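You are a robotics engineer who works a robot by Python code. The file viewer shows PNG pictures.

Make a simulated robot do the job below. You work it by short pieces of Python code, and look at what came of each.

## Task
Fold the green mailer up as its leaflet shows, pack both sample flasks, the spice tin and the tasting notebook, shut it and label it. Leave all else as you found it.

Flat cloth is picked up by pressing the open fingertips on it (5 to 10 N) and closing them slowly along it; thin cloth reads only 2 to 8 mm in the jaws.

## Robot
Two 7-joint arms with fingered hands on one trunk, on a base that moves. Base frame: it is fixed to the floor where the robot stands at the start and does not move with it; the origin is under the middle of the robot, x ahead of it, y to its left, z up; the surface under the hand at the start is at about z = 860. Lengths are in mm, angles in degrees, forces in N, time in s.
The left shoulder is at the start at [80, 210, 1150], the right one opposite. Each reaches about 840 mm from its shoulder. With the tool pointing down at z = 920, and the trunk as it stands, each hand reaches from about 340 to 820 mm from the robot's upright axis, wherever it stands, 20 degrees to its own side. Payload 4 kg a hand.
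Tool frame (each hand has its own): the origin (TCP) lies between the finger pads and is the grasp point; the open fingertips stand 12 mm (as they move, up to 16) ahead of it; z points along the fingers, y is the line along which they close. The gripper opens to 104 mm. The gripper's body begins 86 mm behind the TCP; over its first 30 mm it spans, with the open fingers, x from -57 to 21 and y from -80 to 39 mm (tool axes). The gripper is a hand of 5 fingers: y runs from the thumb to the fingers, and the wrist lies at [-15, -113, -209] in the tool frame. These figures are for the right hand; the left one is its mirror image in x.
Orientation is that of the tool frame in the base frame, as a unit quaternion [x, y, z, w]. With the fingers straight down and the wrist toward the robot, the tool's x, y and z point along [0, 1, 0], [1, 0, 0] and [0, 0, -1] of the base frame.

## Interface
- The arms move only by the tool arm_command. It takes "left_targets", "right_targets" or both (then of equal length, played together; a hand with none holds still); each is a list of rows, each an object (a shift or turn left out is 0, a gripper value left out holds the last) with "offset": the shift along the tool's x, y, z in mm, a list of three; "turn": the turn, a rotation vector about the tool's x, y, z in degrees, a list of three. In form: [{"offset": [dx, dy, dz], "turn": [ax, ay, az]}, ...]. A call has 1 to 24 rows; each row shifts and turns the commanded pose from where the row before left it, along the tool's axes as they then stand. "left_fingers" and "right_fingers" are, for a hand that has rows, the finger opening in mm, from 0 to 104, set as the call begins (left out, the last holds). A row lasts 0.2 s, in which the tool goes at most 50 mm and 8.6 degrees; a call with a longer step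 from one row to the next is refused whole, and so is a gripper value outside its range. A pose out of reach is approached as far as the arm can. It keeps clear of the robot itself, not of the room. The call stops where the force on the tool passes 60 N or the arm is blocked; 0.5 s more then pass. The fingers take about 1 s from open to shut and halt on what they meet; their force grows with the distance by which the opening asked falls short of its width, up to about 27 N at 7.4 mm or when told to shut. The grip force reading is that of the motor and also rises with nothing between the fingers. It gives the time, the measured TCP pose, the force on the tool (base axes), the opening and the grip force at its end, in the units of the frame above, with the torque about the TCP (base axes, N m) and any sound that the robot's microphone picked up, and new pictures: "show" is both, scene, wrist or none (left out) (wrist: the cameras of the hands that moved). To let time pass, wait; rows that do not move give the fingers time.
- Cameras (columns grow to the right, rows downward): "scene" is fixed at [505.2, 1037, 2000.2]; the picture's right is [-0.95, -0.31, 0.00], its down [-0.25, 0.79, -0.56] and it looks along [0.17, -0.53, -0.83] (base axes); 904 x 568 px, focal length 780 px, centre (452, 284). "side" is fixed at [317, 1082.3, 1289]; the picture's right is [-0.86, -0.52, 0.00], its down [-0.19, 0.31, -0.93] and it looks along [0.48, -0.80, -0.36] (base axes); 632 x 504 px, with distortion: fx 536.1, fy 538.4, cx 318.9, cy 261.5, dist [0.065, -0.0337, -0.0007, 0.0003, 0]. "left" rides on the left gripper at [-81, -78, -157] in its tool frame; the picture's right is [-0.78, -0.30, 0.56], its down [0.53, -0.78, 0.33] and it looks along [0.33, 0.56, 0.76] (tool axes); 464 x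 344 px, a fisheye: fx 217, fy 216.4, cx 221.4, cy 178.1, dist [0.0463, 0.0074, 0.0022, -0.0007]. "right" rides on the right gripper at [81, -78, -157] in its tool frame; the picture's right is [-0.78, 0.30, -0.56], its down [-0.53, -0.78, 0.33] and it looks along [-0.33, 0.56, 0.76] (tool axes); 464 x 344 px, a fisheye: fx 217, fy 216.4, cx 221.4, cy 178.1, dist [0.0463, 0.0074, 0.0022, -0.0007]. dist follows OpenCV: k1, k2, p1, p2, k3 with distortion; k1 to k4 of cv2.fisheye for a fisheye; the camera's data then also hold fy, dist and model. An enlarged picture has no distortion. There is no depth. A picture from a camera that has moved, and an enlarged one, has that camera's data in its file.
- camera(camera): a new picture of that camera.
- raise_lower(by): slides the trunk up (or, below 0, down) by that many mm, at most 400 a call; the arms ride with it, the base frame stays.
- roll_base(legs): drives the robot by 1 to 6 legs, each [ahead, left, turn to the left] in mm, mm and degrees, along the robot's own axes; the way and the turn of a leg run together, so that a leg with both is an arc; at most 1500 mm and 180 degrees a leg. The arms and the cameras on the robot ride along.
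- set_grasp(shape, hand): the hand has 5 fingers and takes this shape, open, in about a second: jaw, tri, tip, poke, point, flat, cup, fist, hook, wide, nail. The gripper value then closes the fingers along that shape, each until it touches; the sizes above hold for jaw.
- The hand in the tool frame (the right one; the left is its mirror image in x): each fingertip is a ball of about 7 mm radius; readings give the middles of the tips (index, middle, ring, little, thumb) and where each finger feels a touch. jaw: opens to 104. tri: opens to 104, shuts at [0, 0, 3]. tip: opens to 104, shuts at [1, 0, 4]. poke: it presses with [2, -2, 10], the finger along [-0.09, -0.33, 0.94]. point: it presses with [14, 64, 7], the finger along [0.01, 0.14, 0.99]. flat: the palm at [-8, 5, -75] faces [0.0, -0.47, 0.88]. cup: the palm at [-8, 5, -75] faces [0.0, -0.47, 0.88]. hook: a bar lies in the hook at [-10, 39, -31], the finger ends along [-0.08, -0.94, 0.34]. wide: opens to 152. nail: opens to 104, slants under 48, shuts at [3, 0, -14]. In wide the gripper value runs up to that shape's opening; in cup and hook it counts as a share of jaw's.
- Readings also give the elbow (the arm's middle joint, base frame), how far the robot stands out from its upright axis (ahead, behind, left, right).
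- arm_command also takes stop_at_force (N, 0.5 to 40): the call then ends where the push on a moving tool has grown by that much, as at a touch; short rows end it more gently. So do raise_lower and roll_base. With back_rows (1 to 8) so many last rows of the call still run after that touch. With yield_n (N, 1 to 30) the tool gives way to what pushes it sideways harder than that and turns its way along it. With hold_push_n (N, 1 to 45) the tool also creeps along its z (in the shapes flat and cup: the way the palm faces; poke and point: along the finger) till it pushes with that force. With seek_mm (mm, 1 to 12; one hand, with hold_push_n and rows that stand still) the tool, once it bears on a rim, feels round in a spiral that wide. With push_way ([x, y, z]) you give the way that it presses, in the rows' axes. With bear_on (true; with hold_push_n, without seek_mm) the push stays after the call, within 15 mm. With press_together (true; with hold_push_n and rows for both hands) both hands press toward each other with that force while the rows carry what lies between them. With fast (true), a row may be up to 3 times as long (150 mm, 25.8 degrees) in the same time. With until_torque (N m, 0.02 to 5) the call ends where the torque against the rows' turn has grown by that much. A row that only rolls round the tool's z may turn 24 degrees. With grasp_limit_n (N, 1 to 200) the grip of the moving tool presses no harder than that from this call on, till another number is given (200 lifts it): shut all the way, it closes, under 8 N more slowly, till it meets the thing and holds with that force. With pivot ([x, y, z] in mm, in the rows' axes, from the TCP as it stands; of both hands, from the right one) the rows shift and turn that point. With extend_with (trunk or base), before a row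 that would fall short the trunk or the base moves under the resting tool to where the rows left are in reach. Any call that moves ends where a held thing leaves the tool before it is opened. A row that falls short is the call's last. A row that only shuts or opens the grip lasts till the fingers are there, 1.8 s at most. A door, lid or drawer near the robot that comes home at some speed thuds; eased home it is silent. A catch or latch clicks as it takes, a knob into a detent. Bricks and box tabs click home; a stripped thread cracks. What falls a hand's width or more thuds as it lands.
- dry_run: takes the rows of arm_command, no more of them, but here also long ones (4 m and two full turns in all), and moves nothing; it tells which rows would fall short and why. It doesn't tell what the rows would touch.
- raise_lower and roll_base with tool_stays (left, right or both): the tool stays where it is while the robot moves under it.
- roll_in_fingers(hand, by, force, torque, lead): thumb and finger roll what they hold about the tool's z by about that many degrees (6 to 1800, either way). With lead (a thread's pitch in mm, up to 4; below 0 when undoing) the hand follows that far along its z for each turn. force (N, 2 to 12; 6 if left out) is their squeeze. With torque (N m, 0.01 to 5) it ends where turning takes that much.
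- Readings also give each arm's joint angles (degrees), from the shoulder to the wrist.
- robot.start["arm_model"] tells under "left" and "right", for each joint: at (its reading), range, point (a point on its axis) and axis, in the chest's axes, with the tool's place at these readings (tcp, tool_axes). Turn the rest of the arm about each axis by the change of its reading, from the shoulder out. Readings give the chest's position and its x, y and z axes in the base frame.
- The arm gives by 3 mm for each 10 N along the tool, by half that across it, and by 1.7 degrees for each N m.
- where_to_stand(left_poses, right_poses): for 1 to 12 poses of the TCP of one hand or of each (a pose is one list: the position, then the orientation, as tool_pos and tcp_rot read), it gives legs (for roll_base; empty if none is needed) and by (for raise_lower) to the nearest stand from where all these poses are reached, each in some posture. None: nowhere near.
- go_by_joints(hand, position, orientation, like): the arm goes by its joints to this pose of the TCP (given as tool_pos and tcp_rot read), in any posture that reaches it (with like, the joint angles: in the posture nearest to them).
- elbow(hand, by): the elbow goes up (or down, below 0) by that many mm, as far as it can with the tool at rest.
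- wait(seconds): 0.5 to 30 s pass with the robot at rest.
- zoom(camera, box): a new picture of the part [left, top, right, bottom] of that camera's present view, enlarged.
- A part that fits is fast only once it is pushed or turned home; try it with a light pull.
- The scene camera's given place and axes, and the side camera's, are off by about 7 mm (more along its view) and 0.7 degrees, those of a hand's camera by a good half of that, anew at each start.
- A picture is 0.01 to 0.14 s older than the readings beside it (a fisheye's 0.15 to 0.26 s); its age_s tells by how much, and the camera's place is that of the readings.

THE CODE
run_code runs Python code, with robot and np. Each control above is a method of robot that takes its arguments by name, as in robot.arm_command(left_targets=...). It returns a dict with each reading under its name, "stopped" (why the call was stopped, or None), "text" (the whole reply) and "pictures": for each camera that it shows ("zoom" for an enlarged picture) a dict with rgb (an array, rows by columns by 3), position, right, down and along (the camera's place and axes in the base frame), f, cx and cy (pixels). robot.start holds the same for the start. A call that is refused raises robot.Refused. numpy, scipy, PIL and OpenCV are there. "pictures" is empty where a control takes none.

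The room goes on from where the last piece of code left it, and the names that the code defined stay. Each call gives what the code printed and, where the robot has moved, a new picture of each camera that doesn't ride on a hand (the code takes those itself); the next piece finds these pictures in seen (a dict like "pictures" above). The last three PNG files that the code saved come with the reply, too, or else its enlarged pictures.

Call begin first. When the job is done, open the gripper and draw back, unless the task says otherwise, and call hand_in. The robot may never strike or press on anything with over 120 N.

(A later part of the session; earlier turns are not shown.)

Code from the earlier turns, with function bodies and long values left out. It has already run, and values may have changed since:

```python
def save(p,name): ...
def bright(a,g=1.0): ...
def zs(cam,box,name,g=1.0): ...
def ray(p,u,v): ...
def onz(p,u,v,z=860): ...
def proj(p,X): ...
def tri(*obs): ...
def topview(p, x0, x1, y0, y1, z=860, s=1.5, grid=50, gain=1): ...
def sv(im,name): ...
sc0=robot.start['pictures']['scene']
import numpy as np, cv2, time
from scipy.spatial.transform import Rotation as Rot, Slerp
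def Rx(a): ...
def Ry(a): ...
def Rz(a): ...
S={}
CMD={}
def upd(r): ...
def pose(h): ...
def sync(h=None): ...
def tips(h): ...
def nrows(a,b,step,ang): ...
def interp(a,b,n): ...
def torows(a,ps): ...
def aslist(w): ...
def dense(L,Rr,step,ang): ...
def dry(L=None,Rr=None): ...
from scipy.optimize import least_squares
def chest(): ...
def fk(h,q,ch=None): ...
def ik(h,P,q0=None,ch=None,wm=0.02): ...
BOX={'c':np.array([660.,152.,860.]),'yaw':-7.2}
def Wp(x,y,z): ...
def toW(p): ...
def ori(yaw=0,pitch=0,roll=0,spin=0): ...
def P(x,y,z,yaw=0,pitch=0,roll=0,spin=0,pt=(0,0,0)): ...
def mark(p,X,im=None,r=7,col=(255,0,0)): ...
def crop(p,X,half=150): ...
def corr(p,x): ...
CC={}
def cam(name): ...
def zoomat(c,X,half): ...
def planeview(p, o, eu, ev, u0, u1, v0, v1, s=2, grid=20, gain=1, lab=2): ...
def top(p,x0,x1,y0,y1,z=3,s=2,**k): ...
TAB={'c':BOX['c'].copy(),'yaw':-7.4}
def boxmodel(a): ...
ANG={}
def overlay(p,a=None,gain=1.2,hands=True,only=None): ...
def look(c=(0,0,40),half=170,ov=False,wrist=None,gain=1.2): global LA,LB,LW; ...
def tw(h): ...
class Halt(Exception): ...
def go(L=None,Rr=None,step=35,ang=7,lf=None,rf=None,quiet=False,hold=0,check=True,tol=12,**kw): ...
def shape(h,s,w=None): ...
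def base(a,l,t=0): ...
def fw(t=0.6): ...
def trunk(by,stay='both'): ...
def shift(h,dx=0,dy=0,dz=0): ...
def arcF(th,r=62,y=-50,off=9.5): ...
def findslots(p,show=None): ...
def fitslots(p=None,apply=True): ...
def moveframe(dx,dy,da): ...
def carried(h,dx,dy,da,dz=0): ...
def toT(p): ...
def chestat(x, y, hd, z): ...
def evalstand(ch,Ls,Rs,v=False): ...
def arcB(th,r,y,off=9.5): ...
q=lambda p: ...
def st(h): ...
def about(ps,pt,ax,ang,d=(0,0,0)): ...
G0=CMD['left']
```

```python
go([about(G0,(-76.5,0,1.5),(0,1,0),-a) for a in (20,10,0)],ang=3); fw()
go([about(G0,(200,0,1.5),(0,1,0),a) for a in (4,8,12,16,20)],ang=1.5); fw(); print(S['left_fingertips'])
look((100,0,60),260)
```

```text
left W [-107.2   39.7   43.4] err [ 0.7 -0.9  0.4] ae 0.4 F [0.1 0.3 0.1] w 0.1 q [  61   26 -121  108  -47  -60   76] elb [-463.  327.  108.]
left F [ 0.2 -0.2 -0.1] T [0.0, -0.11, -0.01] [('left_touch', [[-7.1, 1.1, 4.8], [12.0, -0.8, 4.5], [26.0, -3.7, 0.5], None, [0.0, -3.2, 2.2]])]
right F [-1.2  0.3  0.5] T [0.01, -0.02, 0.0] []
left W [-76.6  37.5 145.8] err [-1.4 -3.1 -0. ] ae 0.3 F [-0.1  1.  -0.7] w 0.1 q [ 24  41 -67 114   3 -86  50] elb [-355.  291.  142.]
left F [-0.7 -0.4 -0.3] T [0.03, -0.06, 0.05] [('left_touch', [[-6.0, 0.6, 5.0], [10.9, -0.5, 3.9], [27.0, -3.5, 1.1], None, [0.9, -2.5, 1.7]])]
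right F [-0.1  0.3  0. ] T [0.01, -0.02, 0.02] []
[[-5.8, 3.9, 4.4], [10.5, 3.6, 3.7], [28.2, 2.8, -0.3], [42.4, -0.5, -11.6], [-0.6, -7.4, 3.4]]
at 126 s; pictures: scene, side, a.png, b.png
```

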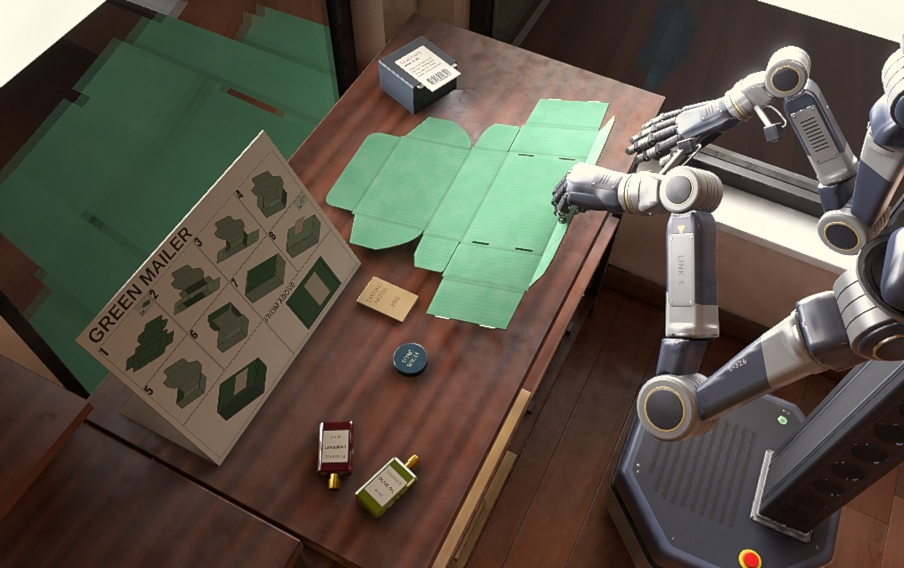

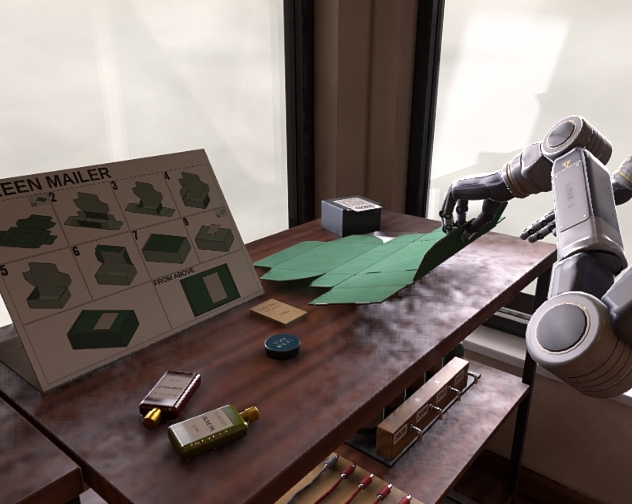

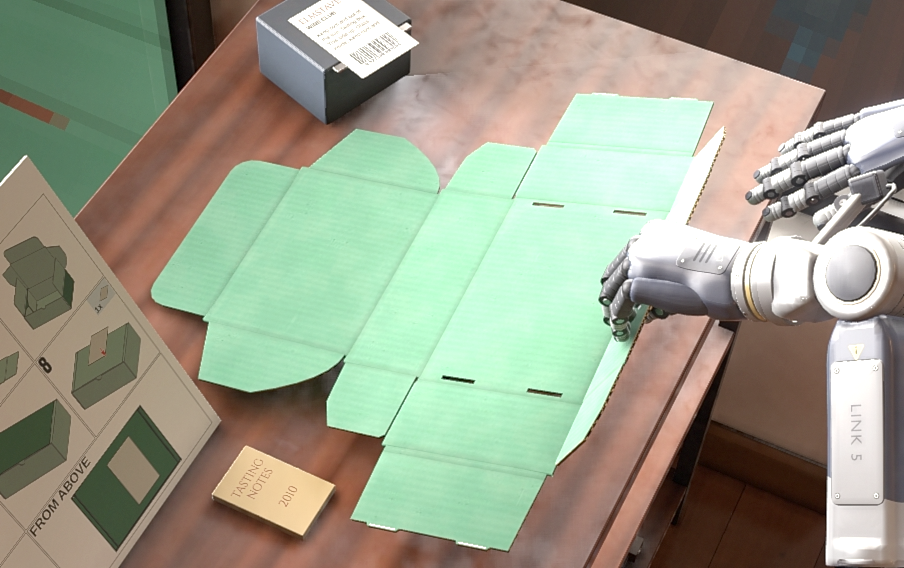

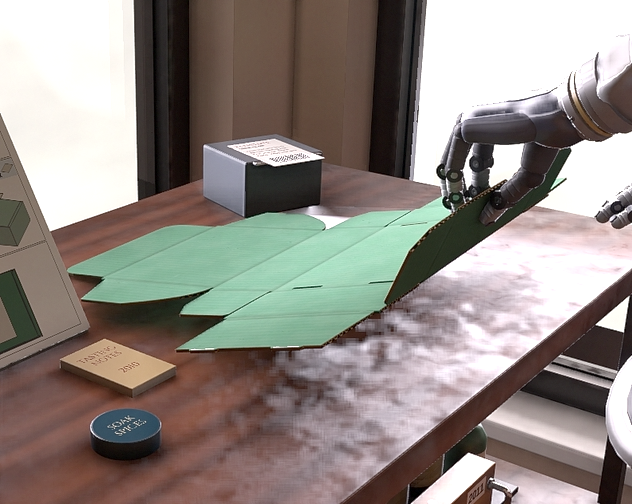

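```python
def flatpt(a,panel,x,y,z=3,pose6=None):
    M=boxmodel(a)[1][panel]; q=(M@np.array([x,y,z,1.]))[:3]
    if pose6 is not None: q=Rot.from_euler('ZYX',pose6[3:],degrees=True).as_matrix()@q+pose6[:3]
    return Wp(*q)
def fitbox(picks,names,a0=None,free=(0,1,3),p0=None):
    a0=dict(ANG if a0 is None else a0); p0=np.zeros(6) if p0 is None else np.array(p0,float)
    def un(x):
        a=dict(a0); a.update(dict(zip(names,x[:len(names)]))); p=p0.copy(); p[list(free)]=x[len(names):]; return a,p
    def f(x):
        a,p=un(x); r=[]
        for pic,u,v,pan,fx,fy,*zz in picks:
            X=flatpt(a,pan,fx,fy,zz[0] if zz else 2,p); r+=list((proj(pic,X)[0]-[u,v])*np.linalg.norm(X-pic['position'])/pic['f'])
        return np.r_[r,0.003*(x-x0)]
    x0=np.r_[[a0.get(n,0) for n in names],p0[list(free)]]
    s=least_squares(f,x0); a,p=un(s.x)
    print({n:round(float(a[n]),1) for n in names},'pose',p,'res',s.fun[:2*len(picks)]); return a,p
pk=[(LA,358,129,'Dr',272,-174),(LA,405,147,'Dr',218,-174),(LA,492,143,'Br',134,-187.5),(LA,577,94,'Ir',71,-273.5),(LA,713,101,'Ir',-71,-273.5),(LA,351,519,'Il',71,273.5),(LA,510,551,'Il',-71,273.5),
(LB,176,350,'Il',71,273.5),(LB,324,345,'Il',-71,273.5),(LA,199,379,'Dl',272,174),(LB,82,300,'Dl',272,174),(LA,547,204,'base',40.5,-112.2),(LA,629,212,'base',-40.5,-112.2),(LA,458,379,'base',40.5,112.2),(LA,545,392,'base',-40.5,112.2),(LB,309,287,'base',40.5,112.2),(LB,377,284,'base',-40.5,112.2),(LA,298,168,'Lid',302,-108),(LA,203,317,'Lid',302,108),(LA,724,127,'Fr',-134,-187.5)]
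a,p6=fitbox(pk,['B','Lid','Ol','Or','F'],free=range(6),p0=[0,0,70,0,15,0])
for pan,x,y in[('B',115,-115),('Br',134,-187),('Lid',165,-108),('Dr',218,-174),('Lid',302,0),('T',371,0)]: print(pan,x,y,toW(flatpt(a,pan,x,y,0,p6)))
```

```text
{'B': -1.4, 'Lid': 11.7, 'Ol': -0.8, 'Or': 0.5, 'F': 51.2} pose [12.7 -5.5 74.7 -3.4 16.7  0.4] res [-0.8  1.3  0.7 -5.9 -4.5  4.2 -1.6 -0.4 -0.1  0.7  0.1 -0.6 -0.8 -0.7 -0.4  0.4 -1.9  1.1 -0.5  0.2 -1.7  0.3  0.9  0.9  0.5  0.5 -0.  -0.4 -0.5 -0.4 -2.1
  0.2  6.7 -1.9  5.2 -1.4  0.2  2.2  0.4 -0.6]
B 115 -115 [ 115.3 -126.8   39.9]
Br 134 -187 [ 128.9 -199.7   33.5]
Lid 165 -108 [ 164.  -122.6   26.9]
Dr 218 -174 [ 212.5 -191.7   20.5]
Lid 302 0 [306.5 -23.   12.2]
T 371 0 [374.9 -27.2   4.4]
at 126 s; pictures: none, as the robot has not moved
```

```python
go([about(G0,(200,0,1.5),(0,1,0),a,d=(-12*(1-a/20),-8*(1-a/20),0)) for a in (16,12,8,4,0)],ang=1.5); fw()
go(CMD['left'],lf=45,hold=4,check=False)
go((CMD['left'][0]-CMD['left'][1][:,2]*75,CMD['left'][1]),step=15)
fitslots()
look((60,0,20),250,ov=True)
```

```text
left W [-119.6   32.7   43.3] err [0.3 0.1 0.3] ae 0.3 F [-0.1  1.  -0.7] w 0.1 q [  62   25 -123  108  -49  -61   76] elb [-472.  321.  104.]
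left F [ 0.9  0.  -0.7] T [-0.09, -0.05, 0.03] [('left_touch', [[-7.1, 0.2, 5.5], [10.9, -0.8, 4.6], [26.9, -3.2, 1.2], None, [0.9, -3.5, 1.4]])]
right F [-0.6  0.6  0. ] T [0.02, -0.01, -0.02] []
left W [-119.1   32.6   42.9] err [ 0.8 -0.  -0.1] ae 0.1 F [ 0.  -0.3  1.6] w 45.1 q [  62   25 -123  108  -49  -61   76] elb [-467.  325.  104.]
left W [-163.    41.1  100.4] err [ 1.2 -0.5 -2.5] ae 0.1 F [-0.2  0.2 -0.3] w 45.1 q [  64   26 -129  123  -47  -72   69] elb [-469.  327.  106.]
slots [[  34.8   97.2]
 [  19.7 -126.4]
 [ -46.2  102.9]
 [ -61.2 -120.7]]
shift [-13.2 -11.8  -3.9] res [-0.   0.2 -0.1 -0.   0.1  0.  -0.  -0.2]
box in table frame [-24.  -23.5   0. ] 1.3
at 134 s; pictures: scene, side, a.png, b.png
```

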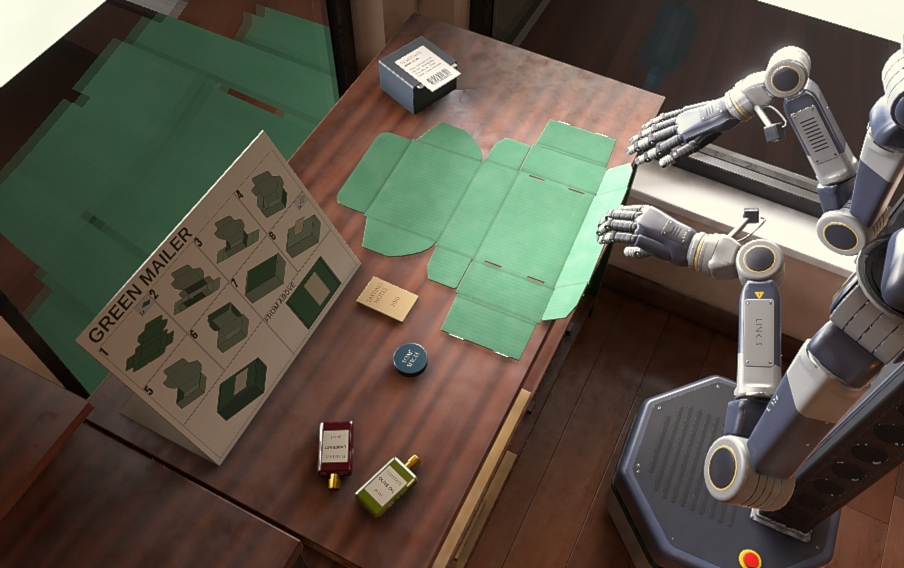

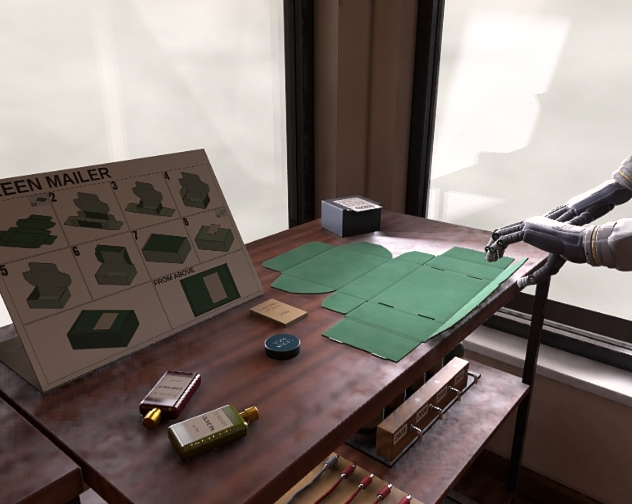

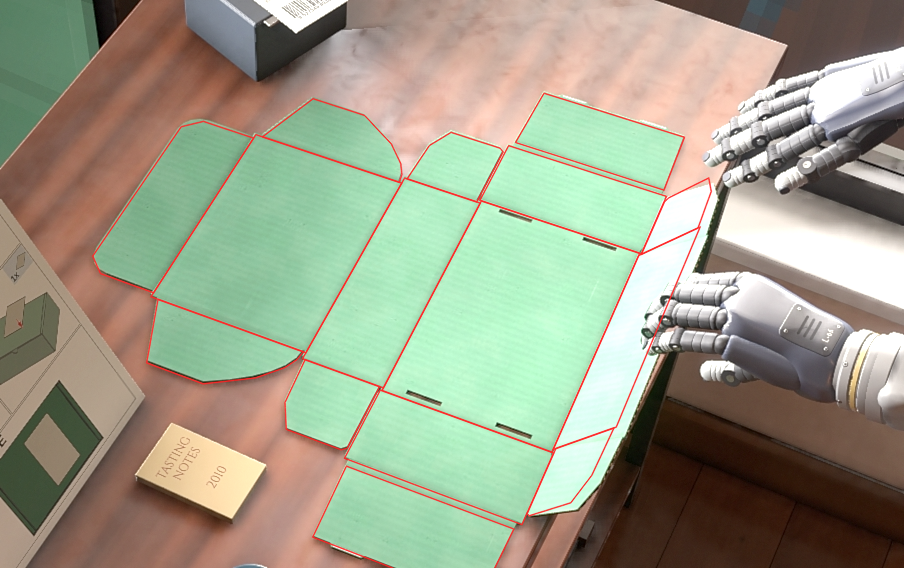

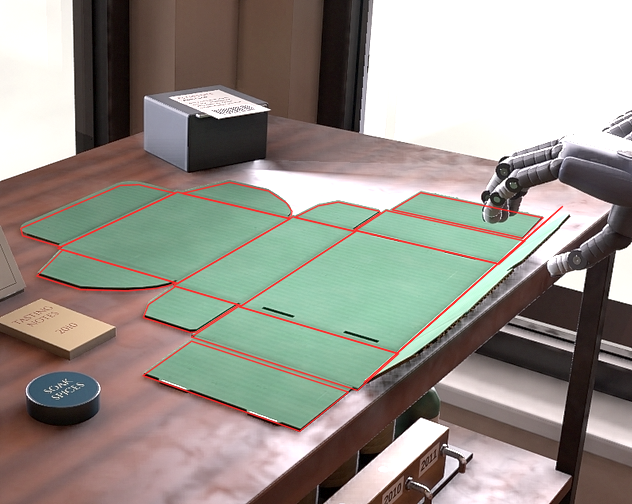

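```python
ANG['F']=41
go(P(-150,120,240,-15,15),P(-220,-260,260,10,5))
def robotT():
    x,y,h=S['robot x, y, heading']; p=toT([x,y,0]); return np.array([p[0],p[1],h-TAB['yaw']])
def stand(x,y,hd,turnfirst=True,**kw):
    c=robotT(); legs=[]; h=c[2]
    if turnfirst and abs(hd-h)>0.7: legs.append([0,0,float(hd-h)]); h=hd
    d=np.array([x-c[0],y-c[1],0])@Rz(h)
    if np.linalg.norm(d)>3: legs.append([float(d[0]),float(d[1]),0])
    if abs(hd-h)>0.7: legs.append([0,0,float(hd-h)])
    r=upd(robot.roll_base(legs=legs,**kw)); sync(); print(r['stopped'],robotT()); st('left');st('right')
stand(-490,-205,28)
shape('right','point')
```

```text
left W [-150.2  119.5  241. ] err [-0.2 -0.5  1. ] ae 0.1 F [0.3 0.7 0.4] w 45.1 q [  30   50  -48  135   28 -110   35] elb [-333.  318.  167.]
right W [-224.2 -257.2  261.4] err [-4.2  2.8  1.4] ae 0.5 F [-0.2 -0.2  0.7] w 0.1 q [  81   66  -43  135   80 -104   25] elb [-480. -493.  235.]
None [-485.9 -212.4   27.3]
left W [-134.1  102.1  241.2] err [0. 0. 0.] ae 0.0 F [-0.3  0.1 -0.2] w 45.1 q [  30   50  -48  135   28 -110   35] elb [-400.  204.  167.]
right W [ -33.7 -267.7  261.8] err [0. 0. 0.] ae 0.0 F [-0.5 -1.1  0. ] w 0.1 q [  81   66  -43  135   80 -103   26] elb [-170. -583.  233.]
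right point [[13.0, 58.4, 2.7], [-9.7, -7.5, -56.7], [-24.8, -9.7, -63.3], [-36.8, -9.8, -67.0], [18.2, 30.8, -25.8]] 0.1
at 144 s; pictures: scene, side
```

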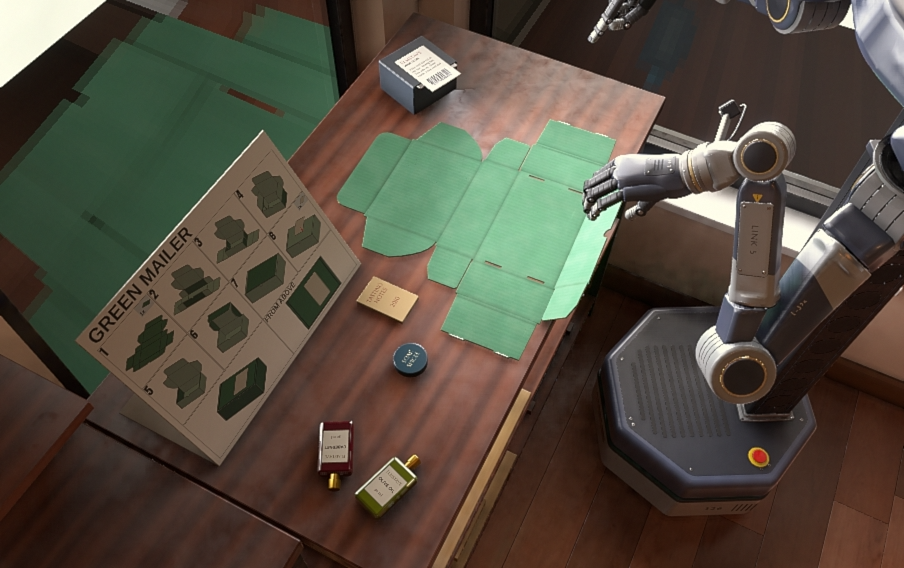

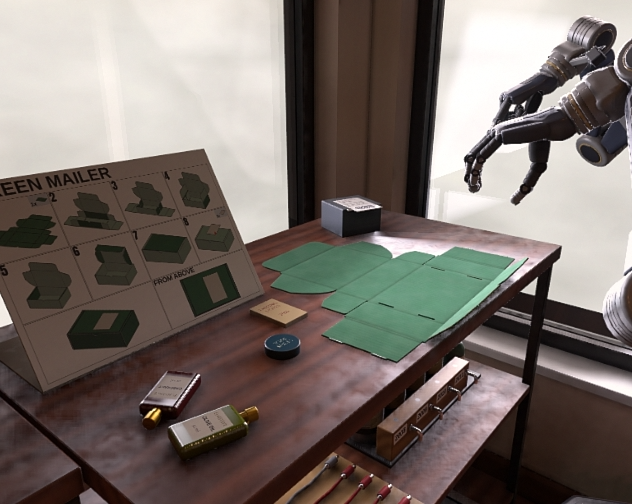

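```python
r=upd(robot.elbow(hand='right',by=-80)); st('right')
w1=corr(robot.zoom(camera='scene',box=[600,90,800,290])['pictures']['zoom'],CC['scene'])
w2=corr(robot.zoom(camera='side',box=[470,270,632,420])['pictures']['zoom'],CC['side'])
sv(w1['rgb'],'a.png');sv(bright(w2['rgb'],1.3),'b.png')
```

```text
right W [ -32.5 -266.6  261.4] err [ 1.2  1.1 -0.4] ae 0.0 F [-0.2  0.5 -0.1] w 0.1 q [  73   60  -36  135   76 -112   24] elb [-149. -549.  206.]
at 145 s; pictures: scene, side, a.png, b.png
```

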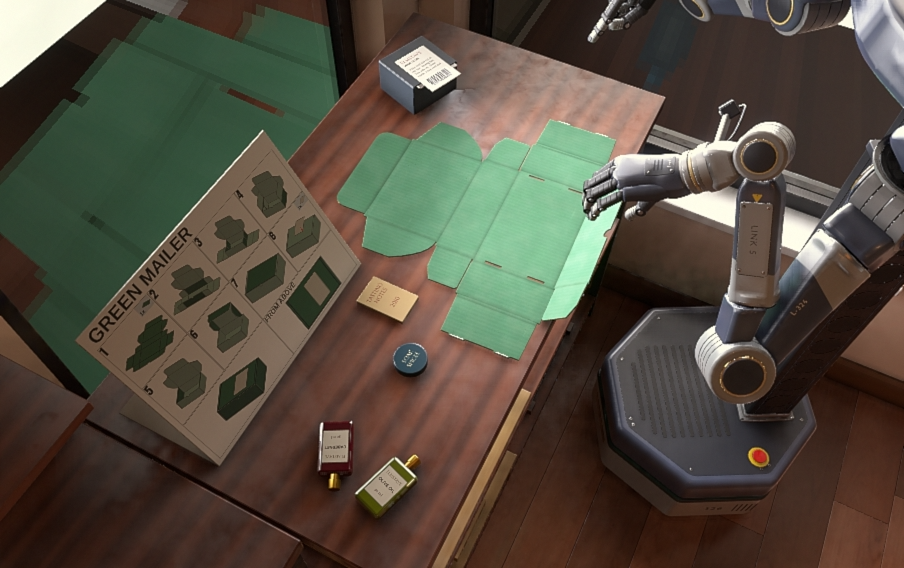

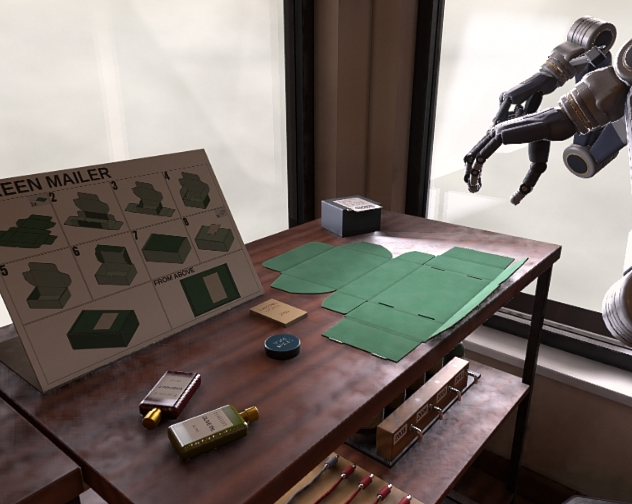

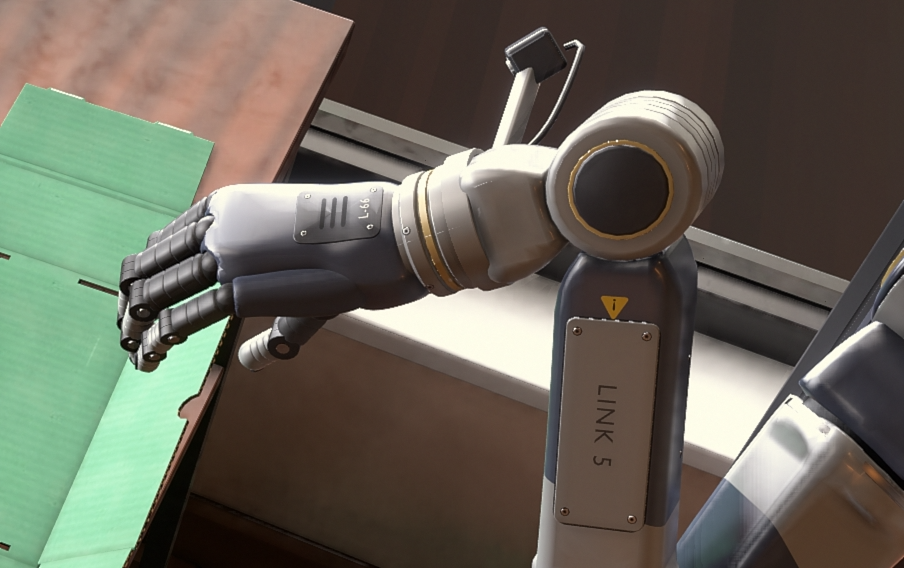

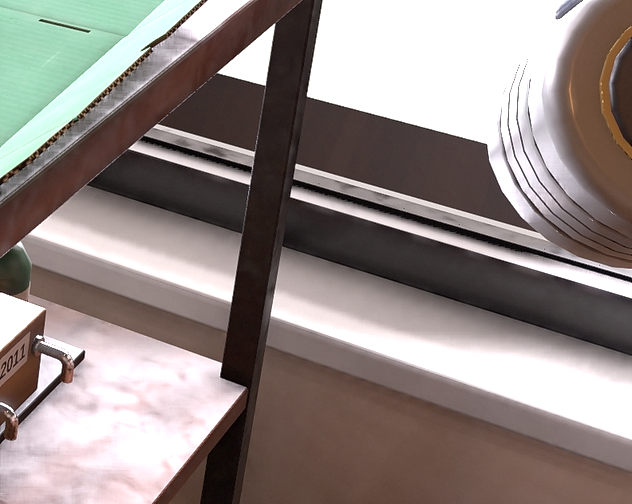

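```python
def line3(p1,a1,b1,p2,a2,b2):
    o,da=ray(p1,*a1);_,db=ray(p1,*b1);n=np.cross(da,db)
    out=[]
    for uv in(a2,b2):
        o2,d=ray(p2,*uv); out.append(toT(o2+d*np.dot(o-o2,n)/np.dot(d,n)))
    return np.array(out)
print('frame foot',line3(w1,(360,300-108),(790,367),w2,(95,187),(630,345)))
print('glass',line3(w1,(320,112),(830,292),w2,(150,140),(620,271)))
print('sill edge',line3(w1,(380,330),(720,460),w2,(30,237),(630,442)))
```

```text
frame foot [[ 121.9 -758.3 -424. ]
 [-357.5 -663.4 -374.9]]
glass [[  69.6 -745.7 -351.2]
 [-335.4 -718.8 -340.3]]
sill edge [[ 103.7 -550.2 -382.7]
 [-379.5 -527.1 -381.6]]
at 145 s; pictures: none, as the robot has not moved
```

```python
PT=np.array([13.2,60.5,1.5])
go(None,[P(60,-240,200,60,20,pt=PT),P(150,-230,110,85,30,pt=PT)])
go(None,P(166,-225,50,90,30,pt=PT),step=15)
go([P(-150,70,170,-5,30),P(*arcF(41,120,20,0),0,47)],lf=45)
go(P(*arcF(41,52,20,0),0,47),step=12)
look((60,-60,20),250,ov=True,wrist=True)
```

```text
right W [ 160.3 -288.1   80.3] err [ 1.8 -4.  -0.7] ae 0.4 F [-0.1  0.7 -0.2] w 0.1 q [ 65  50 -44  55  99 -92 -86] elb [-154. -505.  163.]
right W [ 181.3 -279.3   21.8] err [ 2.1 -1.2  0.8] ae 0.1 F [-0.1  0.5  0.5] w 0.1 q [  55   54  -42   33  100  -93 -102] elb [-118. -480.  184.]
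left W [-169.6   18.6   83. ] err [-2.5 -1.4  2.8] ae 0.3 F [-0.5  0.5  0.2] w 45.1 q [   0  -45  -13  125   91  -15 -102] elb [-714.  -84.  170.]
left W [-118.    19.1   35.8] err [-2.2 -0.9  0.2] ae 0.3 F [0.1 0.1 0.7] w 45.1 q [   4  -32  -18  111   95  -13 -106] elb [-665.  -72.  126.]
at 155 s; pictures: scene, side, a.png, b.png, c.png
```

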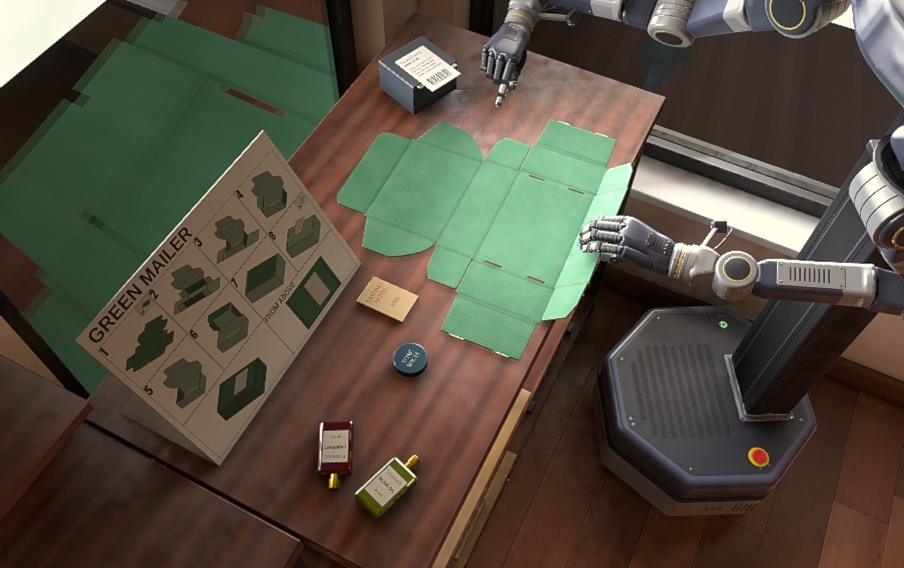

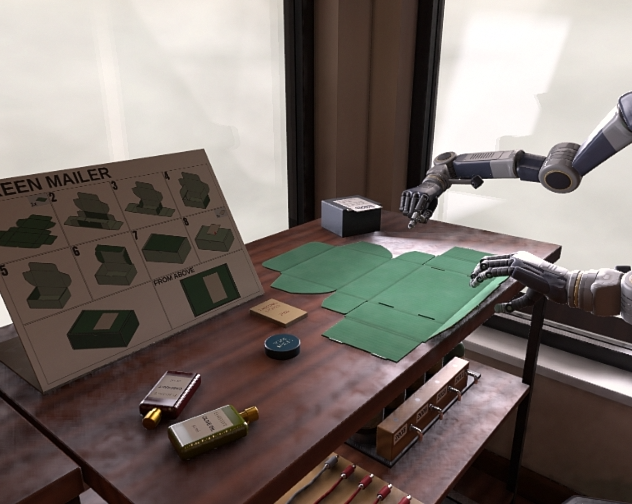

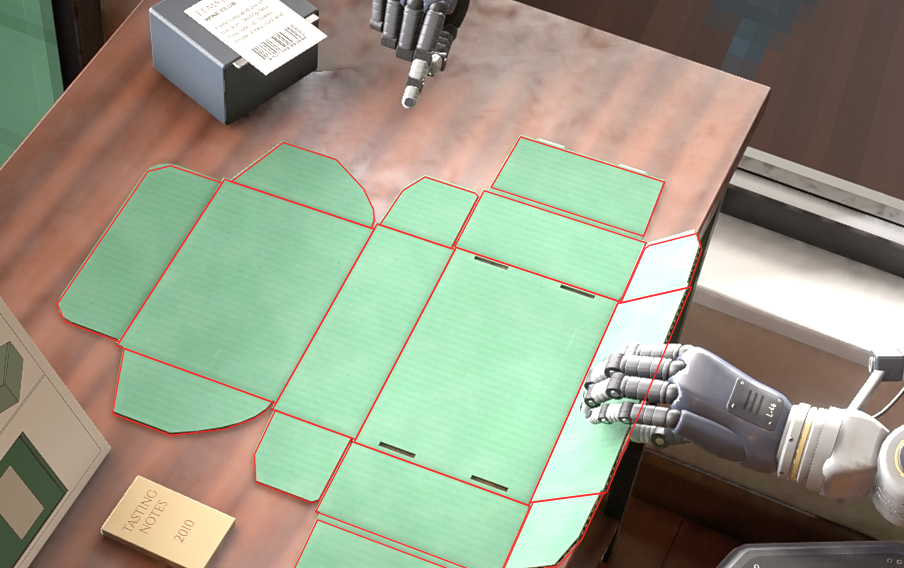

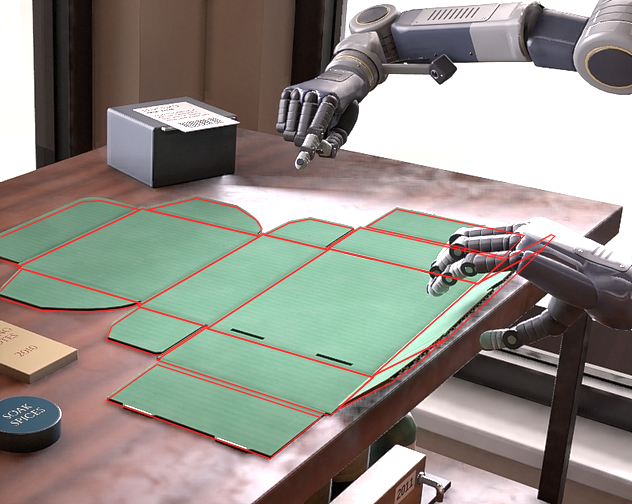

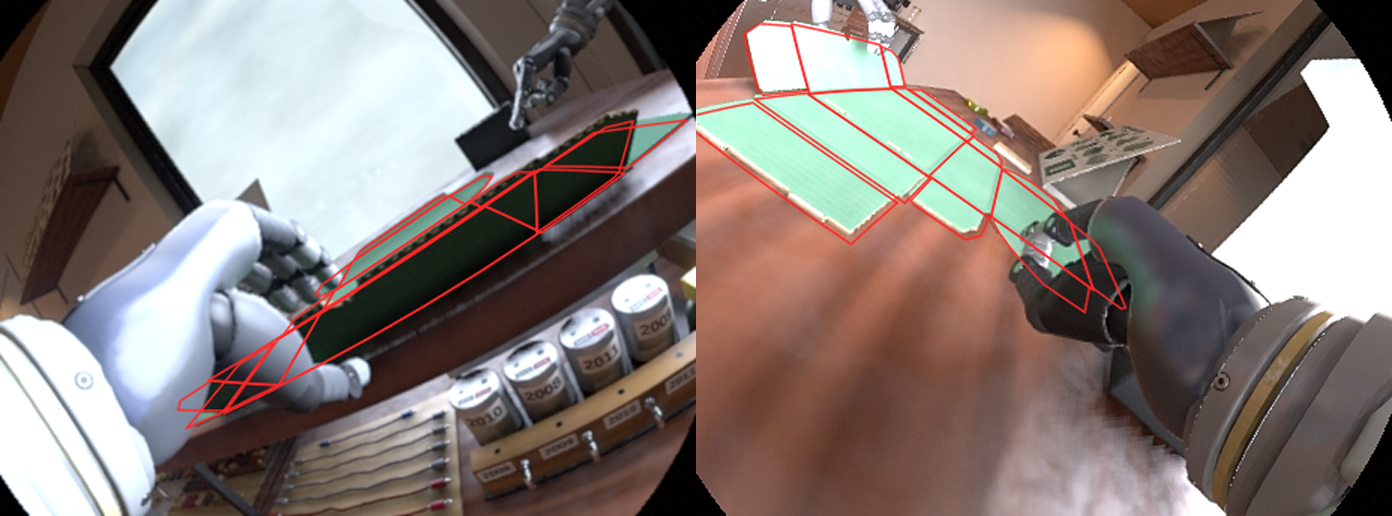

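```python
go(CMD['left'],lf=0,hold=6,grasp_limit_n=22,check=False)
G0=CMD['left']
def lifted(a,dx=0): 
    p=about(G0,(330,0,1.5),(0,1,0),a,d=(dx,0,0)); return p
go([lifted(a) for a in (3,6,9,12,15,18,20)],ang=1.5); fw()
look((100,-60,50),220,wrist='right')
LW=[zoomat('right',Wp(150,-150,40),130)]; sv(cv2.resize(LW[0]['rgb'],None,fx=2,fy=2),'c.png')
```

```text
left W [-117.9   18.9   35.8] err [-2.2 -1.1  0.2] ae 0.3 F [ 0.3 -0.6  0.1] w 0.0 q [   4  -32  -18  111   94  -13 -106] elb [-666.  -69.  125.]
Traceback (most recent call last):
  File "code35", line 6, in <module>
    go([lifted(a) for a in (3,6,9,12,15,18,20)],ang=1.5); fw()
    ~~^^^^^^^^^^^^^^^^^^^^^^^^^^^^^^^^^^^^^^^^^^^^^^^^^^
  File "code14", line 8, in go
    if 'every row is in reach' not in t: raise Halt(t)
                                         ^^^^^^^^^^^^^
Halt: left hand would fall short: row 9, 10, 11, 12, 13, 14 (row 9: joint 1, 5 at its end (1 is at the shoulder); short by 6.0 mm and 1.0 degrees; another posture of the arm reaches the last pose; with extend_with the robot looks for a place from which the rows are in reach)
left fingertips at the last pose, as now bent (base frame): [[548.0, 166.0, 1046.0], [550.0, 179.0, 1046.0], [549.0, 196.0, 1048.0], [545.0, 212.0, 1058.0], [538.0, 170.0, 1040.0]]
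at 158 s; pictures: scene, side
```

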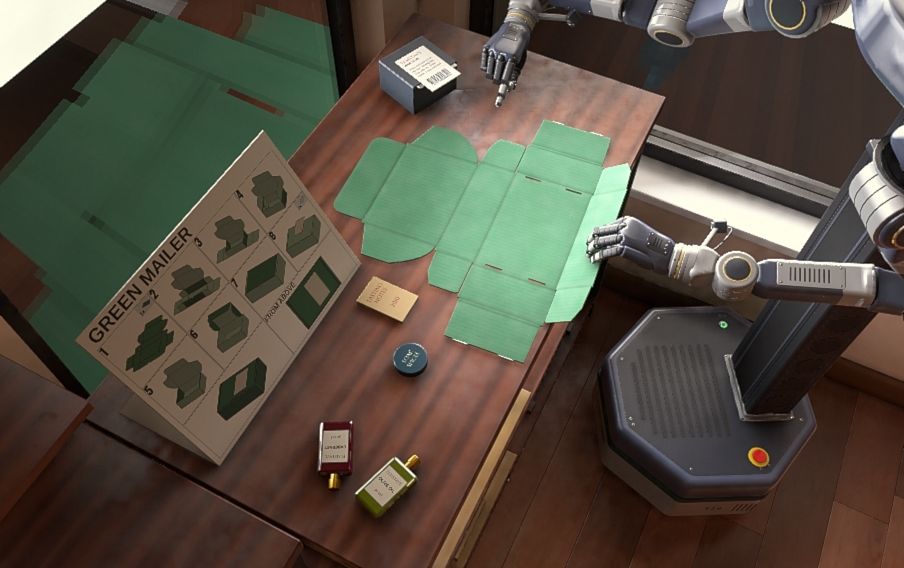

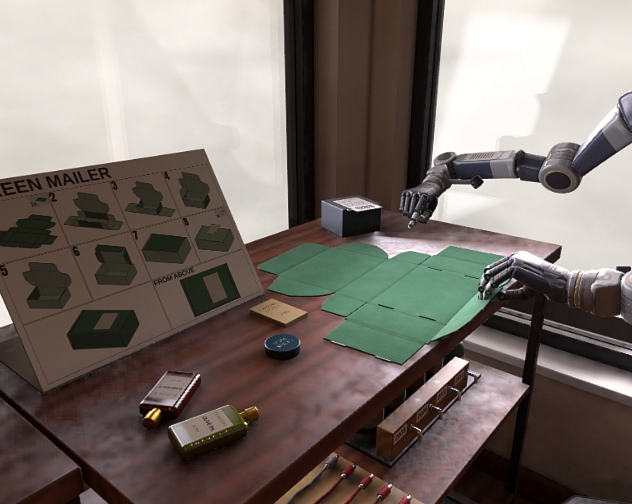

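```python
def lifted(a,k=1,yw=0): 
    p=about(G0,(330,0,1.5),(0,1,0),a); q=about(G0,(330,0,1.5),(0,1,0),a*k); return (p[0],Rz(yw*min(1,a/10))@q[1])
for k,yw in[(0,0),(0.3,-6),(1,-6),(1.3,-6),(1.5,0)]:
    print(k,yw,dry([lifted(a,k,yw) for a in (3,6,9,12,15,18,20)])[:200])
```

```text
0 0 every row is in reach
left fingertips at the last pose, as now bent (base frame): [[549.0, 166.0, 1048.0], [550.0, 179.0, 1048.0], [549.0, 196.0, 1049.0], [541.0, 212.0, 1056.0], [541.0, 170.0, 1039.0
0.3 -6 every row is in reach
left fingertips at the last pose, as now bent (base frame): [[549.0, 165.0, 1047.0], [551.0, 178.0, 1047.0], [552.0, 195.0, 1049.0], [547.0, 212.0, 1057.0], [540.0, 170.0, 1039.0
1 -6 every row is in reach
left fingertips at the last pose, as now bent (base frame): [[549.0, 165.0, 1046.0], [551.0, 178.0, 1046.0], [553.0, 195.0, 1048.0], [550.0, 211.0, 1058.0], [539.0, 170.0, 1040.0
1.3 -6 every row is in reach
left fingertips at the last pose, as now bent (base frame): [[549.0, 165.0, 1045.0], [551.0, 178.0, 1045.0], [553.0, 195.0, 1048.0], [551.0, 211.0, 1058.0], [538.0, 171.0, 1041.0
1.5 0 left hand would fall short: row 4, 5, 6, 7 (row 4: joint 1, 5 at its end (1 is at the shoulder); short by 13.0 mm and 3.0 degrees; another posture of the arm reaches the last pose; with extend_with th
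at 158 s; pictures: scene, side
```

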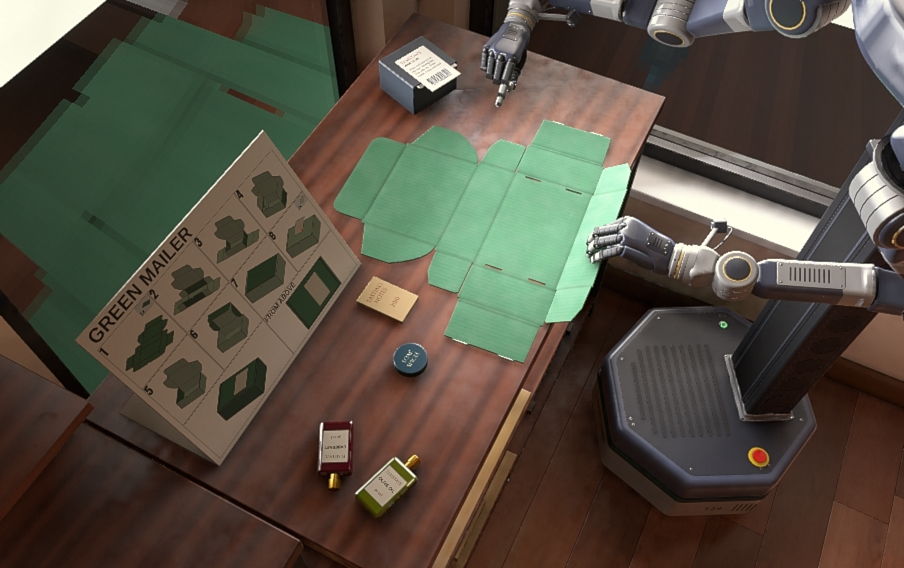

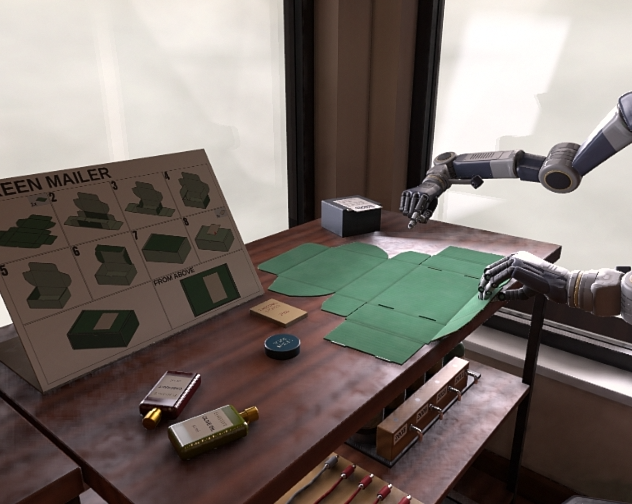

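```python
go([lifted(a,0.6,-6) for a in (1,3,6,9,12,15,18,20)],step=10,ang=1.5); fw()
look((100,-60,50),220)
LW=[zoomat('right',Wp(150,-150,40),130)]; sv(cv2.resize(LW[0]['rgb'],None,fx=2,fy=2),'c.png')
```

```text
left W [-78.1  20.1 186.9] err [-0.9  0.1  0.9] ae 0.1 F [ 0.6 -0.4 -0.1] w 0.0 q [ 31   4 -56 132   9 -62  -4] elb [-521.   27.   69.]
left F [-0.7 -1.1  0.2] T [-0.03, 0.01, 0.03] []
right F [0.1 0.2 0.1] T [-0.02, -0.0, -0.03] []
at 163 s; pictures: scene, side, a.png, b.png, c.png
```

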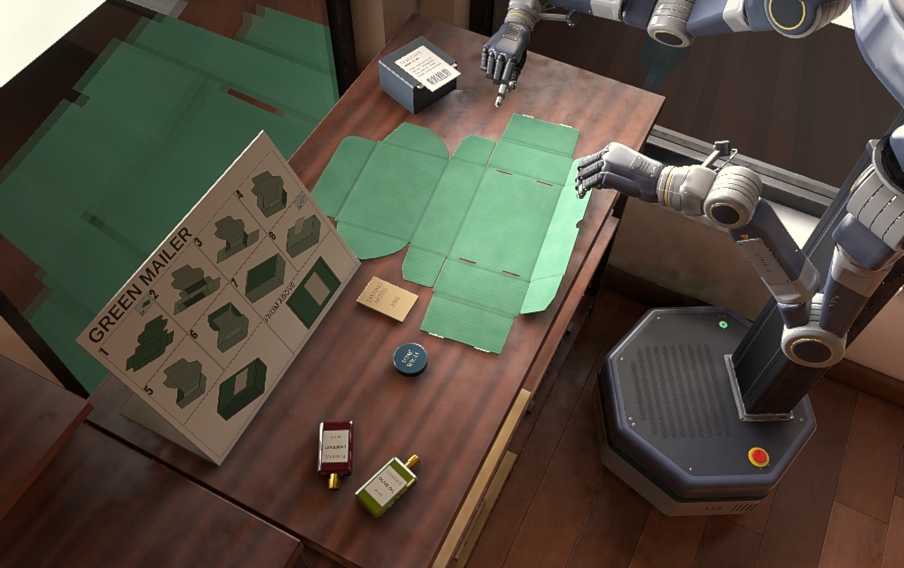

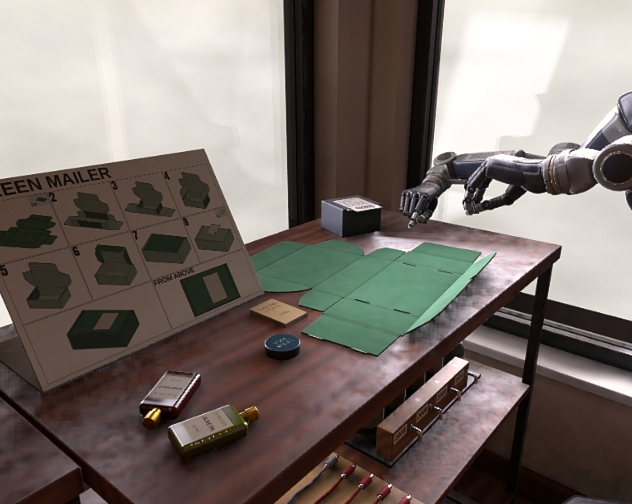

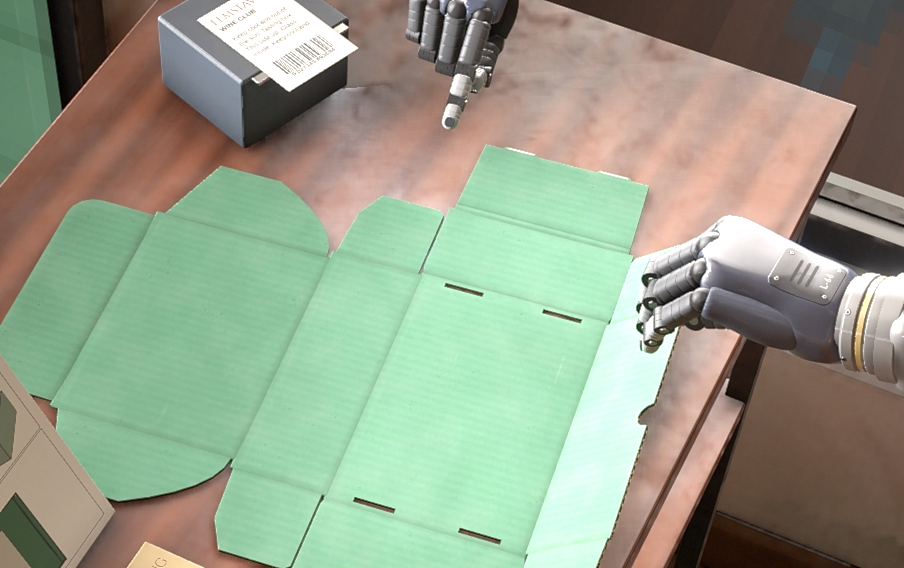

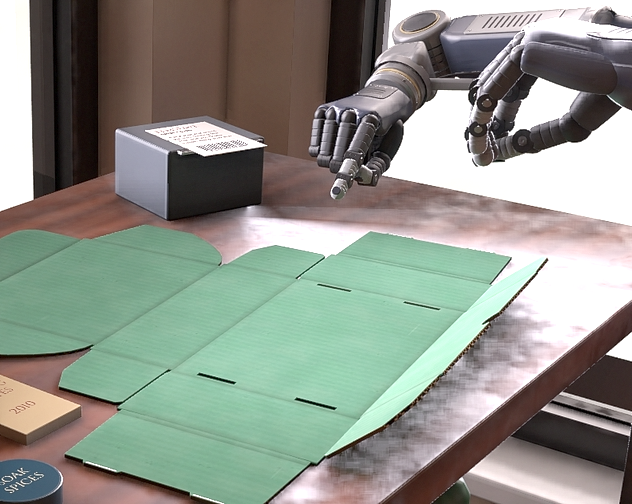

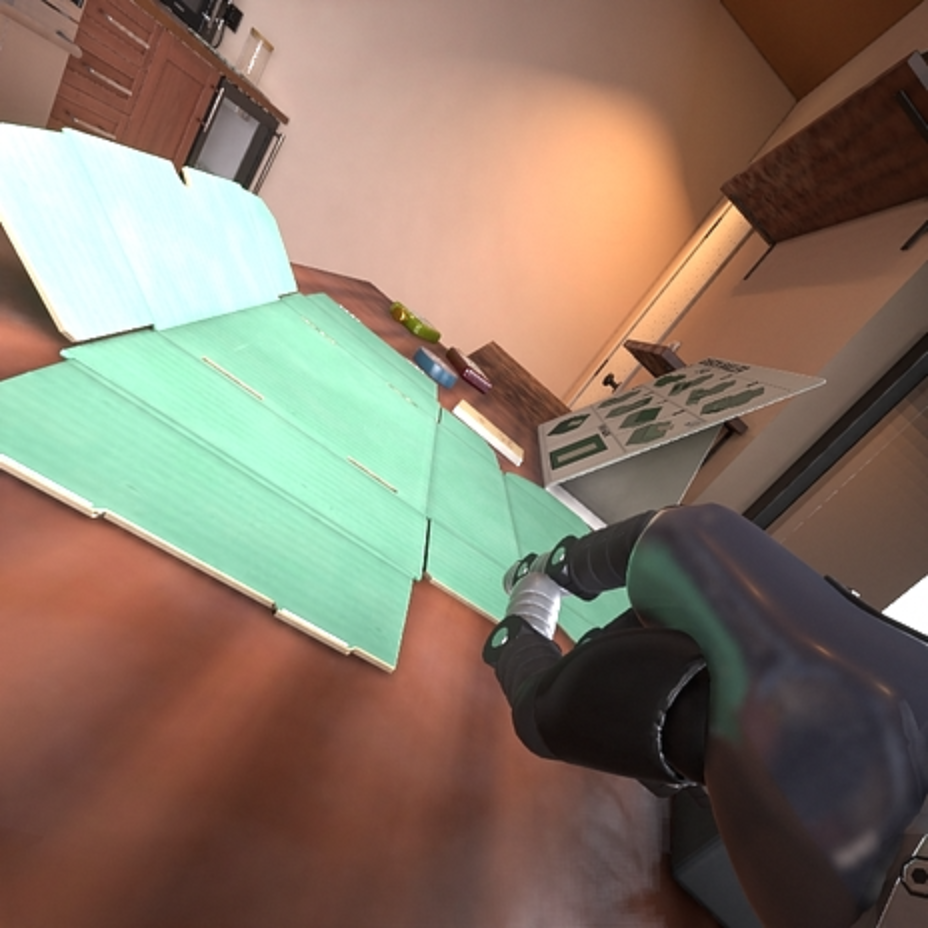

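```python
print(r['text'] if False else '')
moveframe(45,-5,2); fitslots()
shape('left','tri',45)
look((60,0,20),250,ov=True)
def chk(name='c.png'):
    p=cam('scene'); d=cv2.absdiff(cv2.GaussianBlur(p['rgb'],(3,3),0),cv2.GaussianBlur(sc0['rgb'],(3,3),0)); sv(np.clip(d.astype(int)*3,0,255).astype(np.uint8),name)
chk()
```

```text
box in table frame [ 21.1 -27.5   0. ] 3.3
slots [[ 54.2 -96.2]
 [ 44.3 127.8]
 [-27.  -99.4]
 [-36.6 124.5]]
shift [ 8.7 14.2  2.5] res [-0.2  0.   0.   0.2  0.1 -0.2  0.1 -0. ]
box in table frame [ 29.  -12.8   0. ] 5.7
left tri [[-8.1, 30.4, 4.0], [9.0, 30.1, 3.7], [25.1, -7.1, -55.6], [35.7, -7.9, -62.3], [0.1, -31.0, 3.0]] 44.9
at 167 s; pictures: scene, side, a.png, b.png, c.png
```

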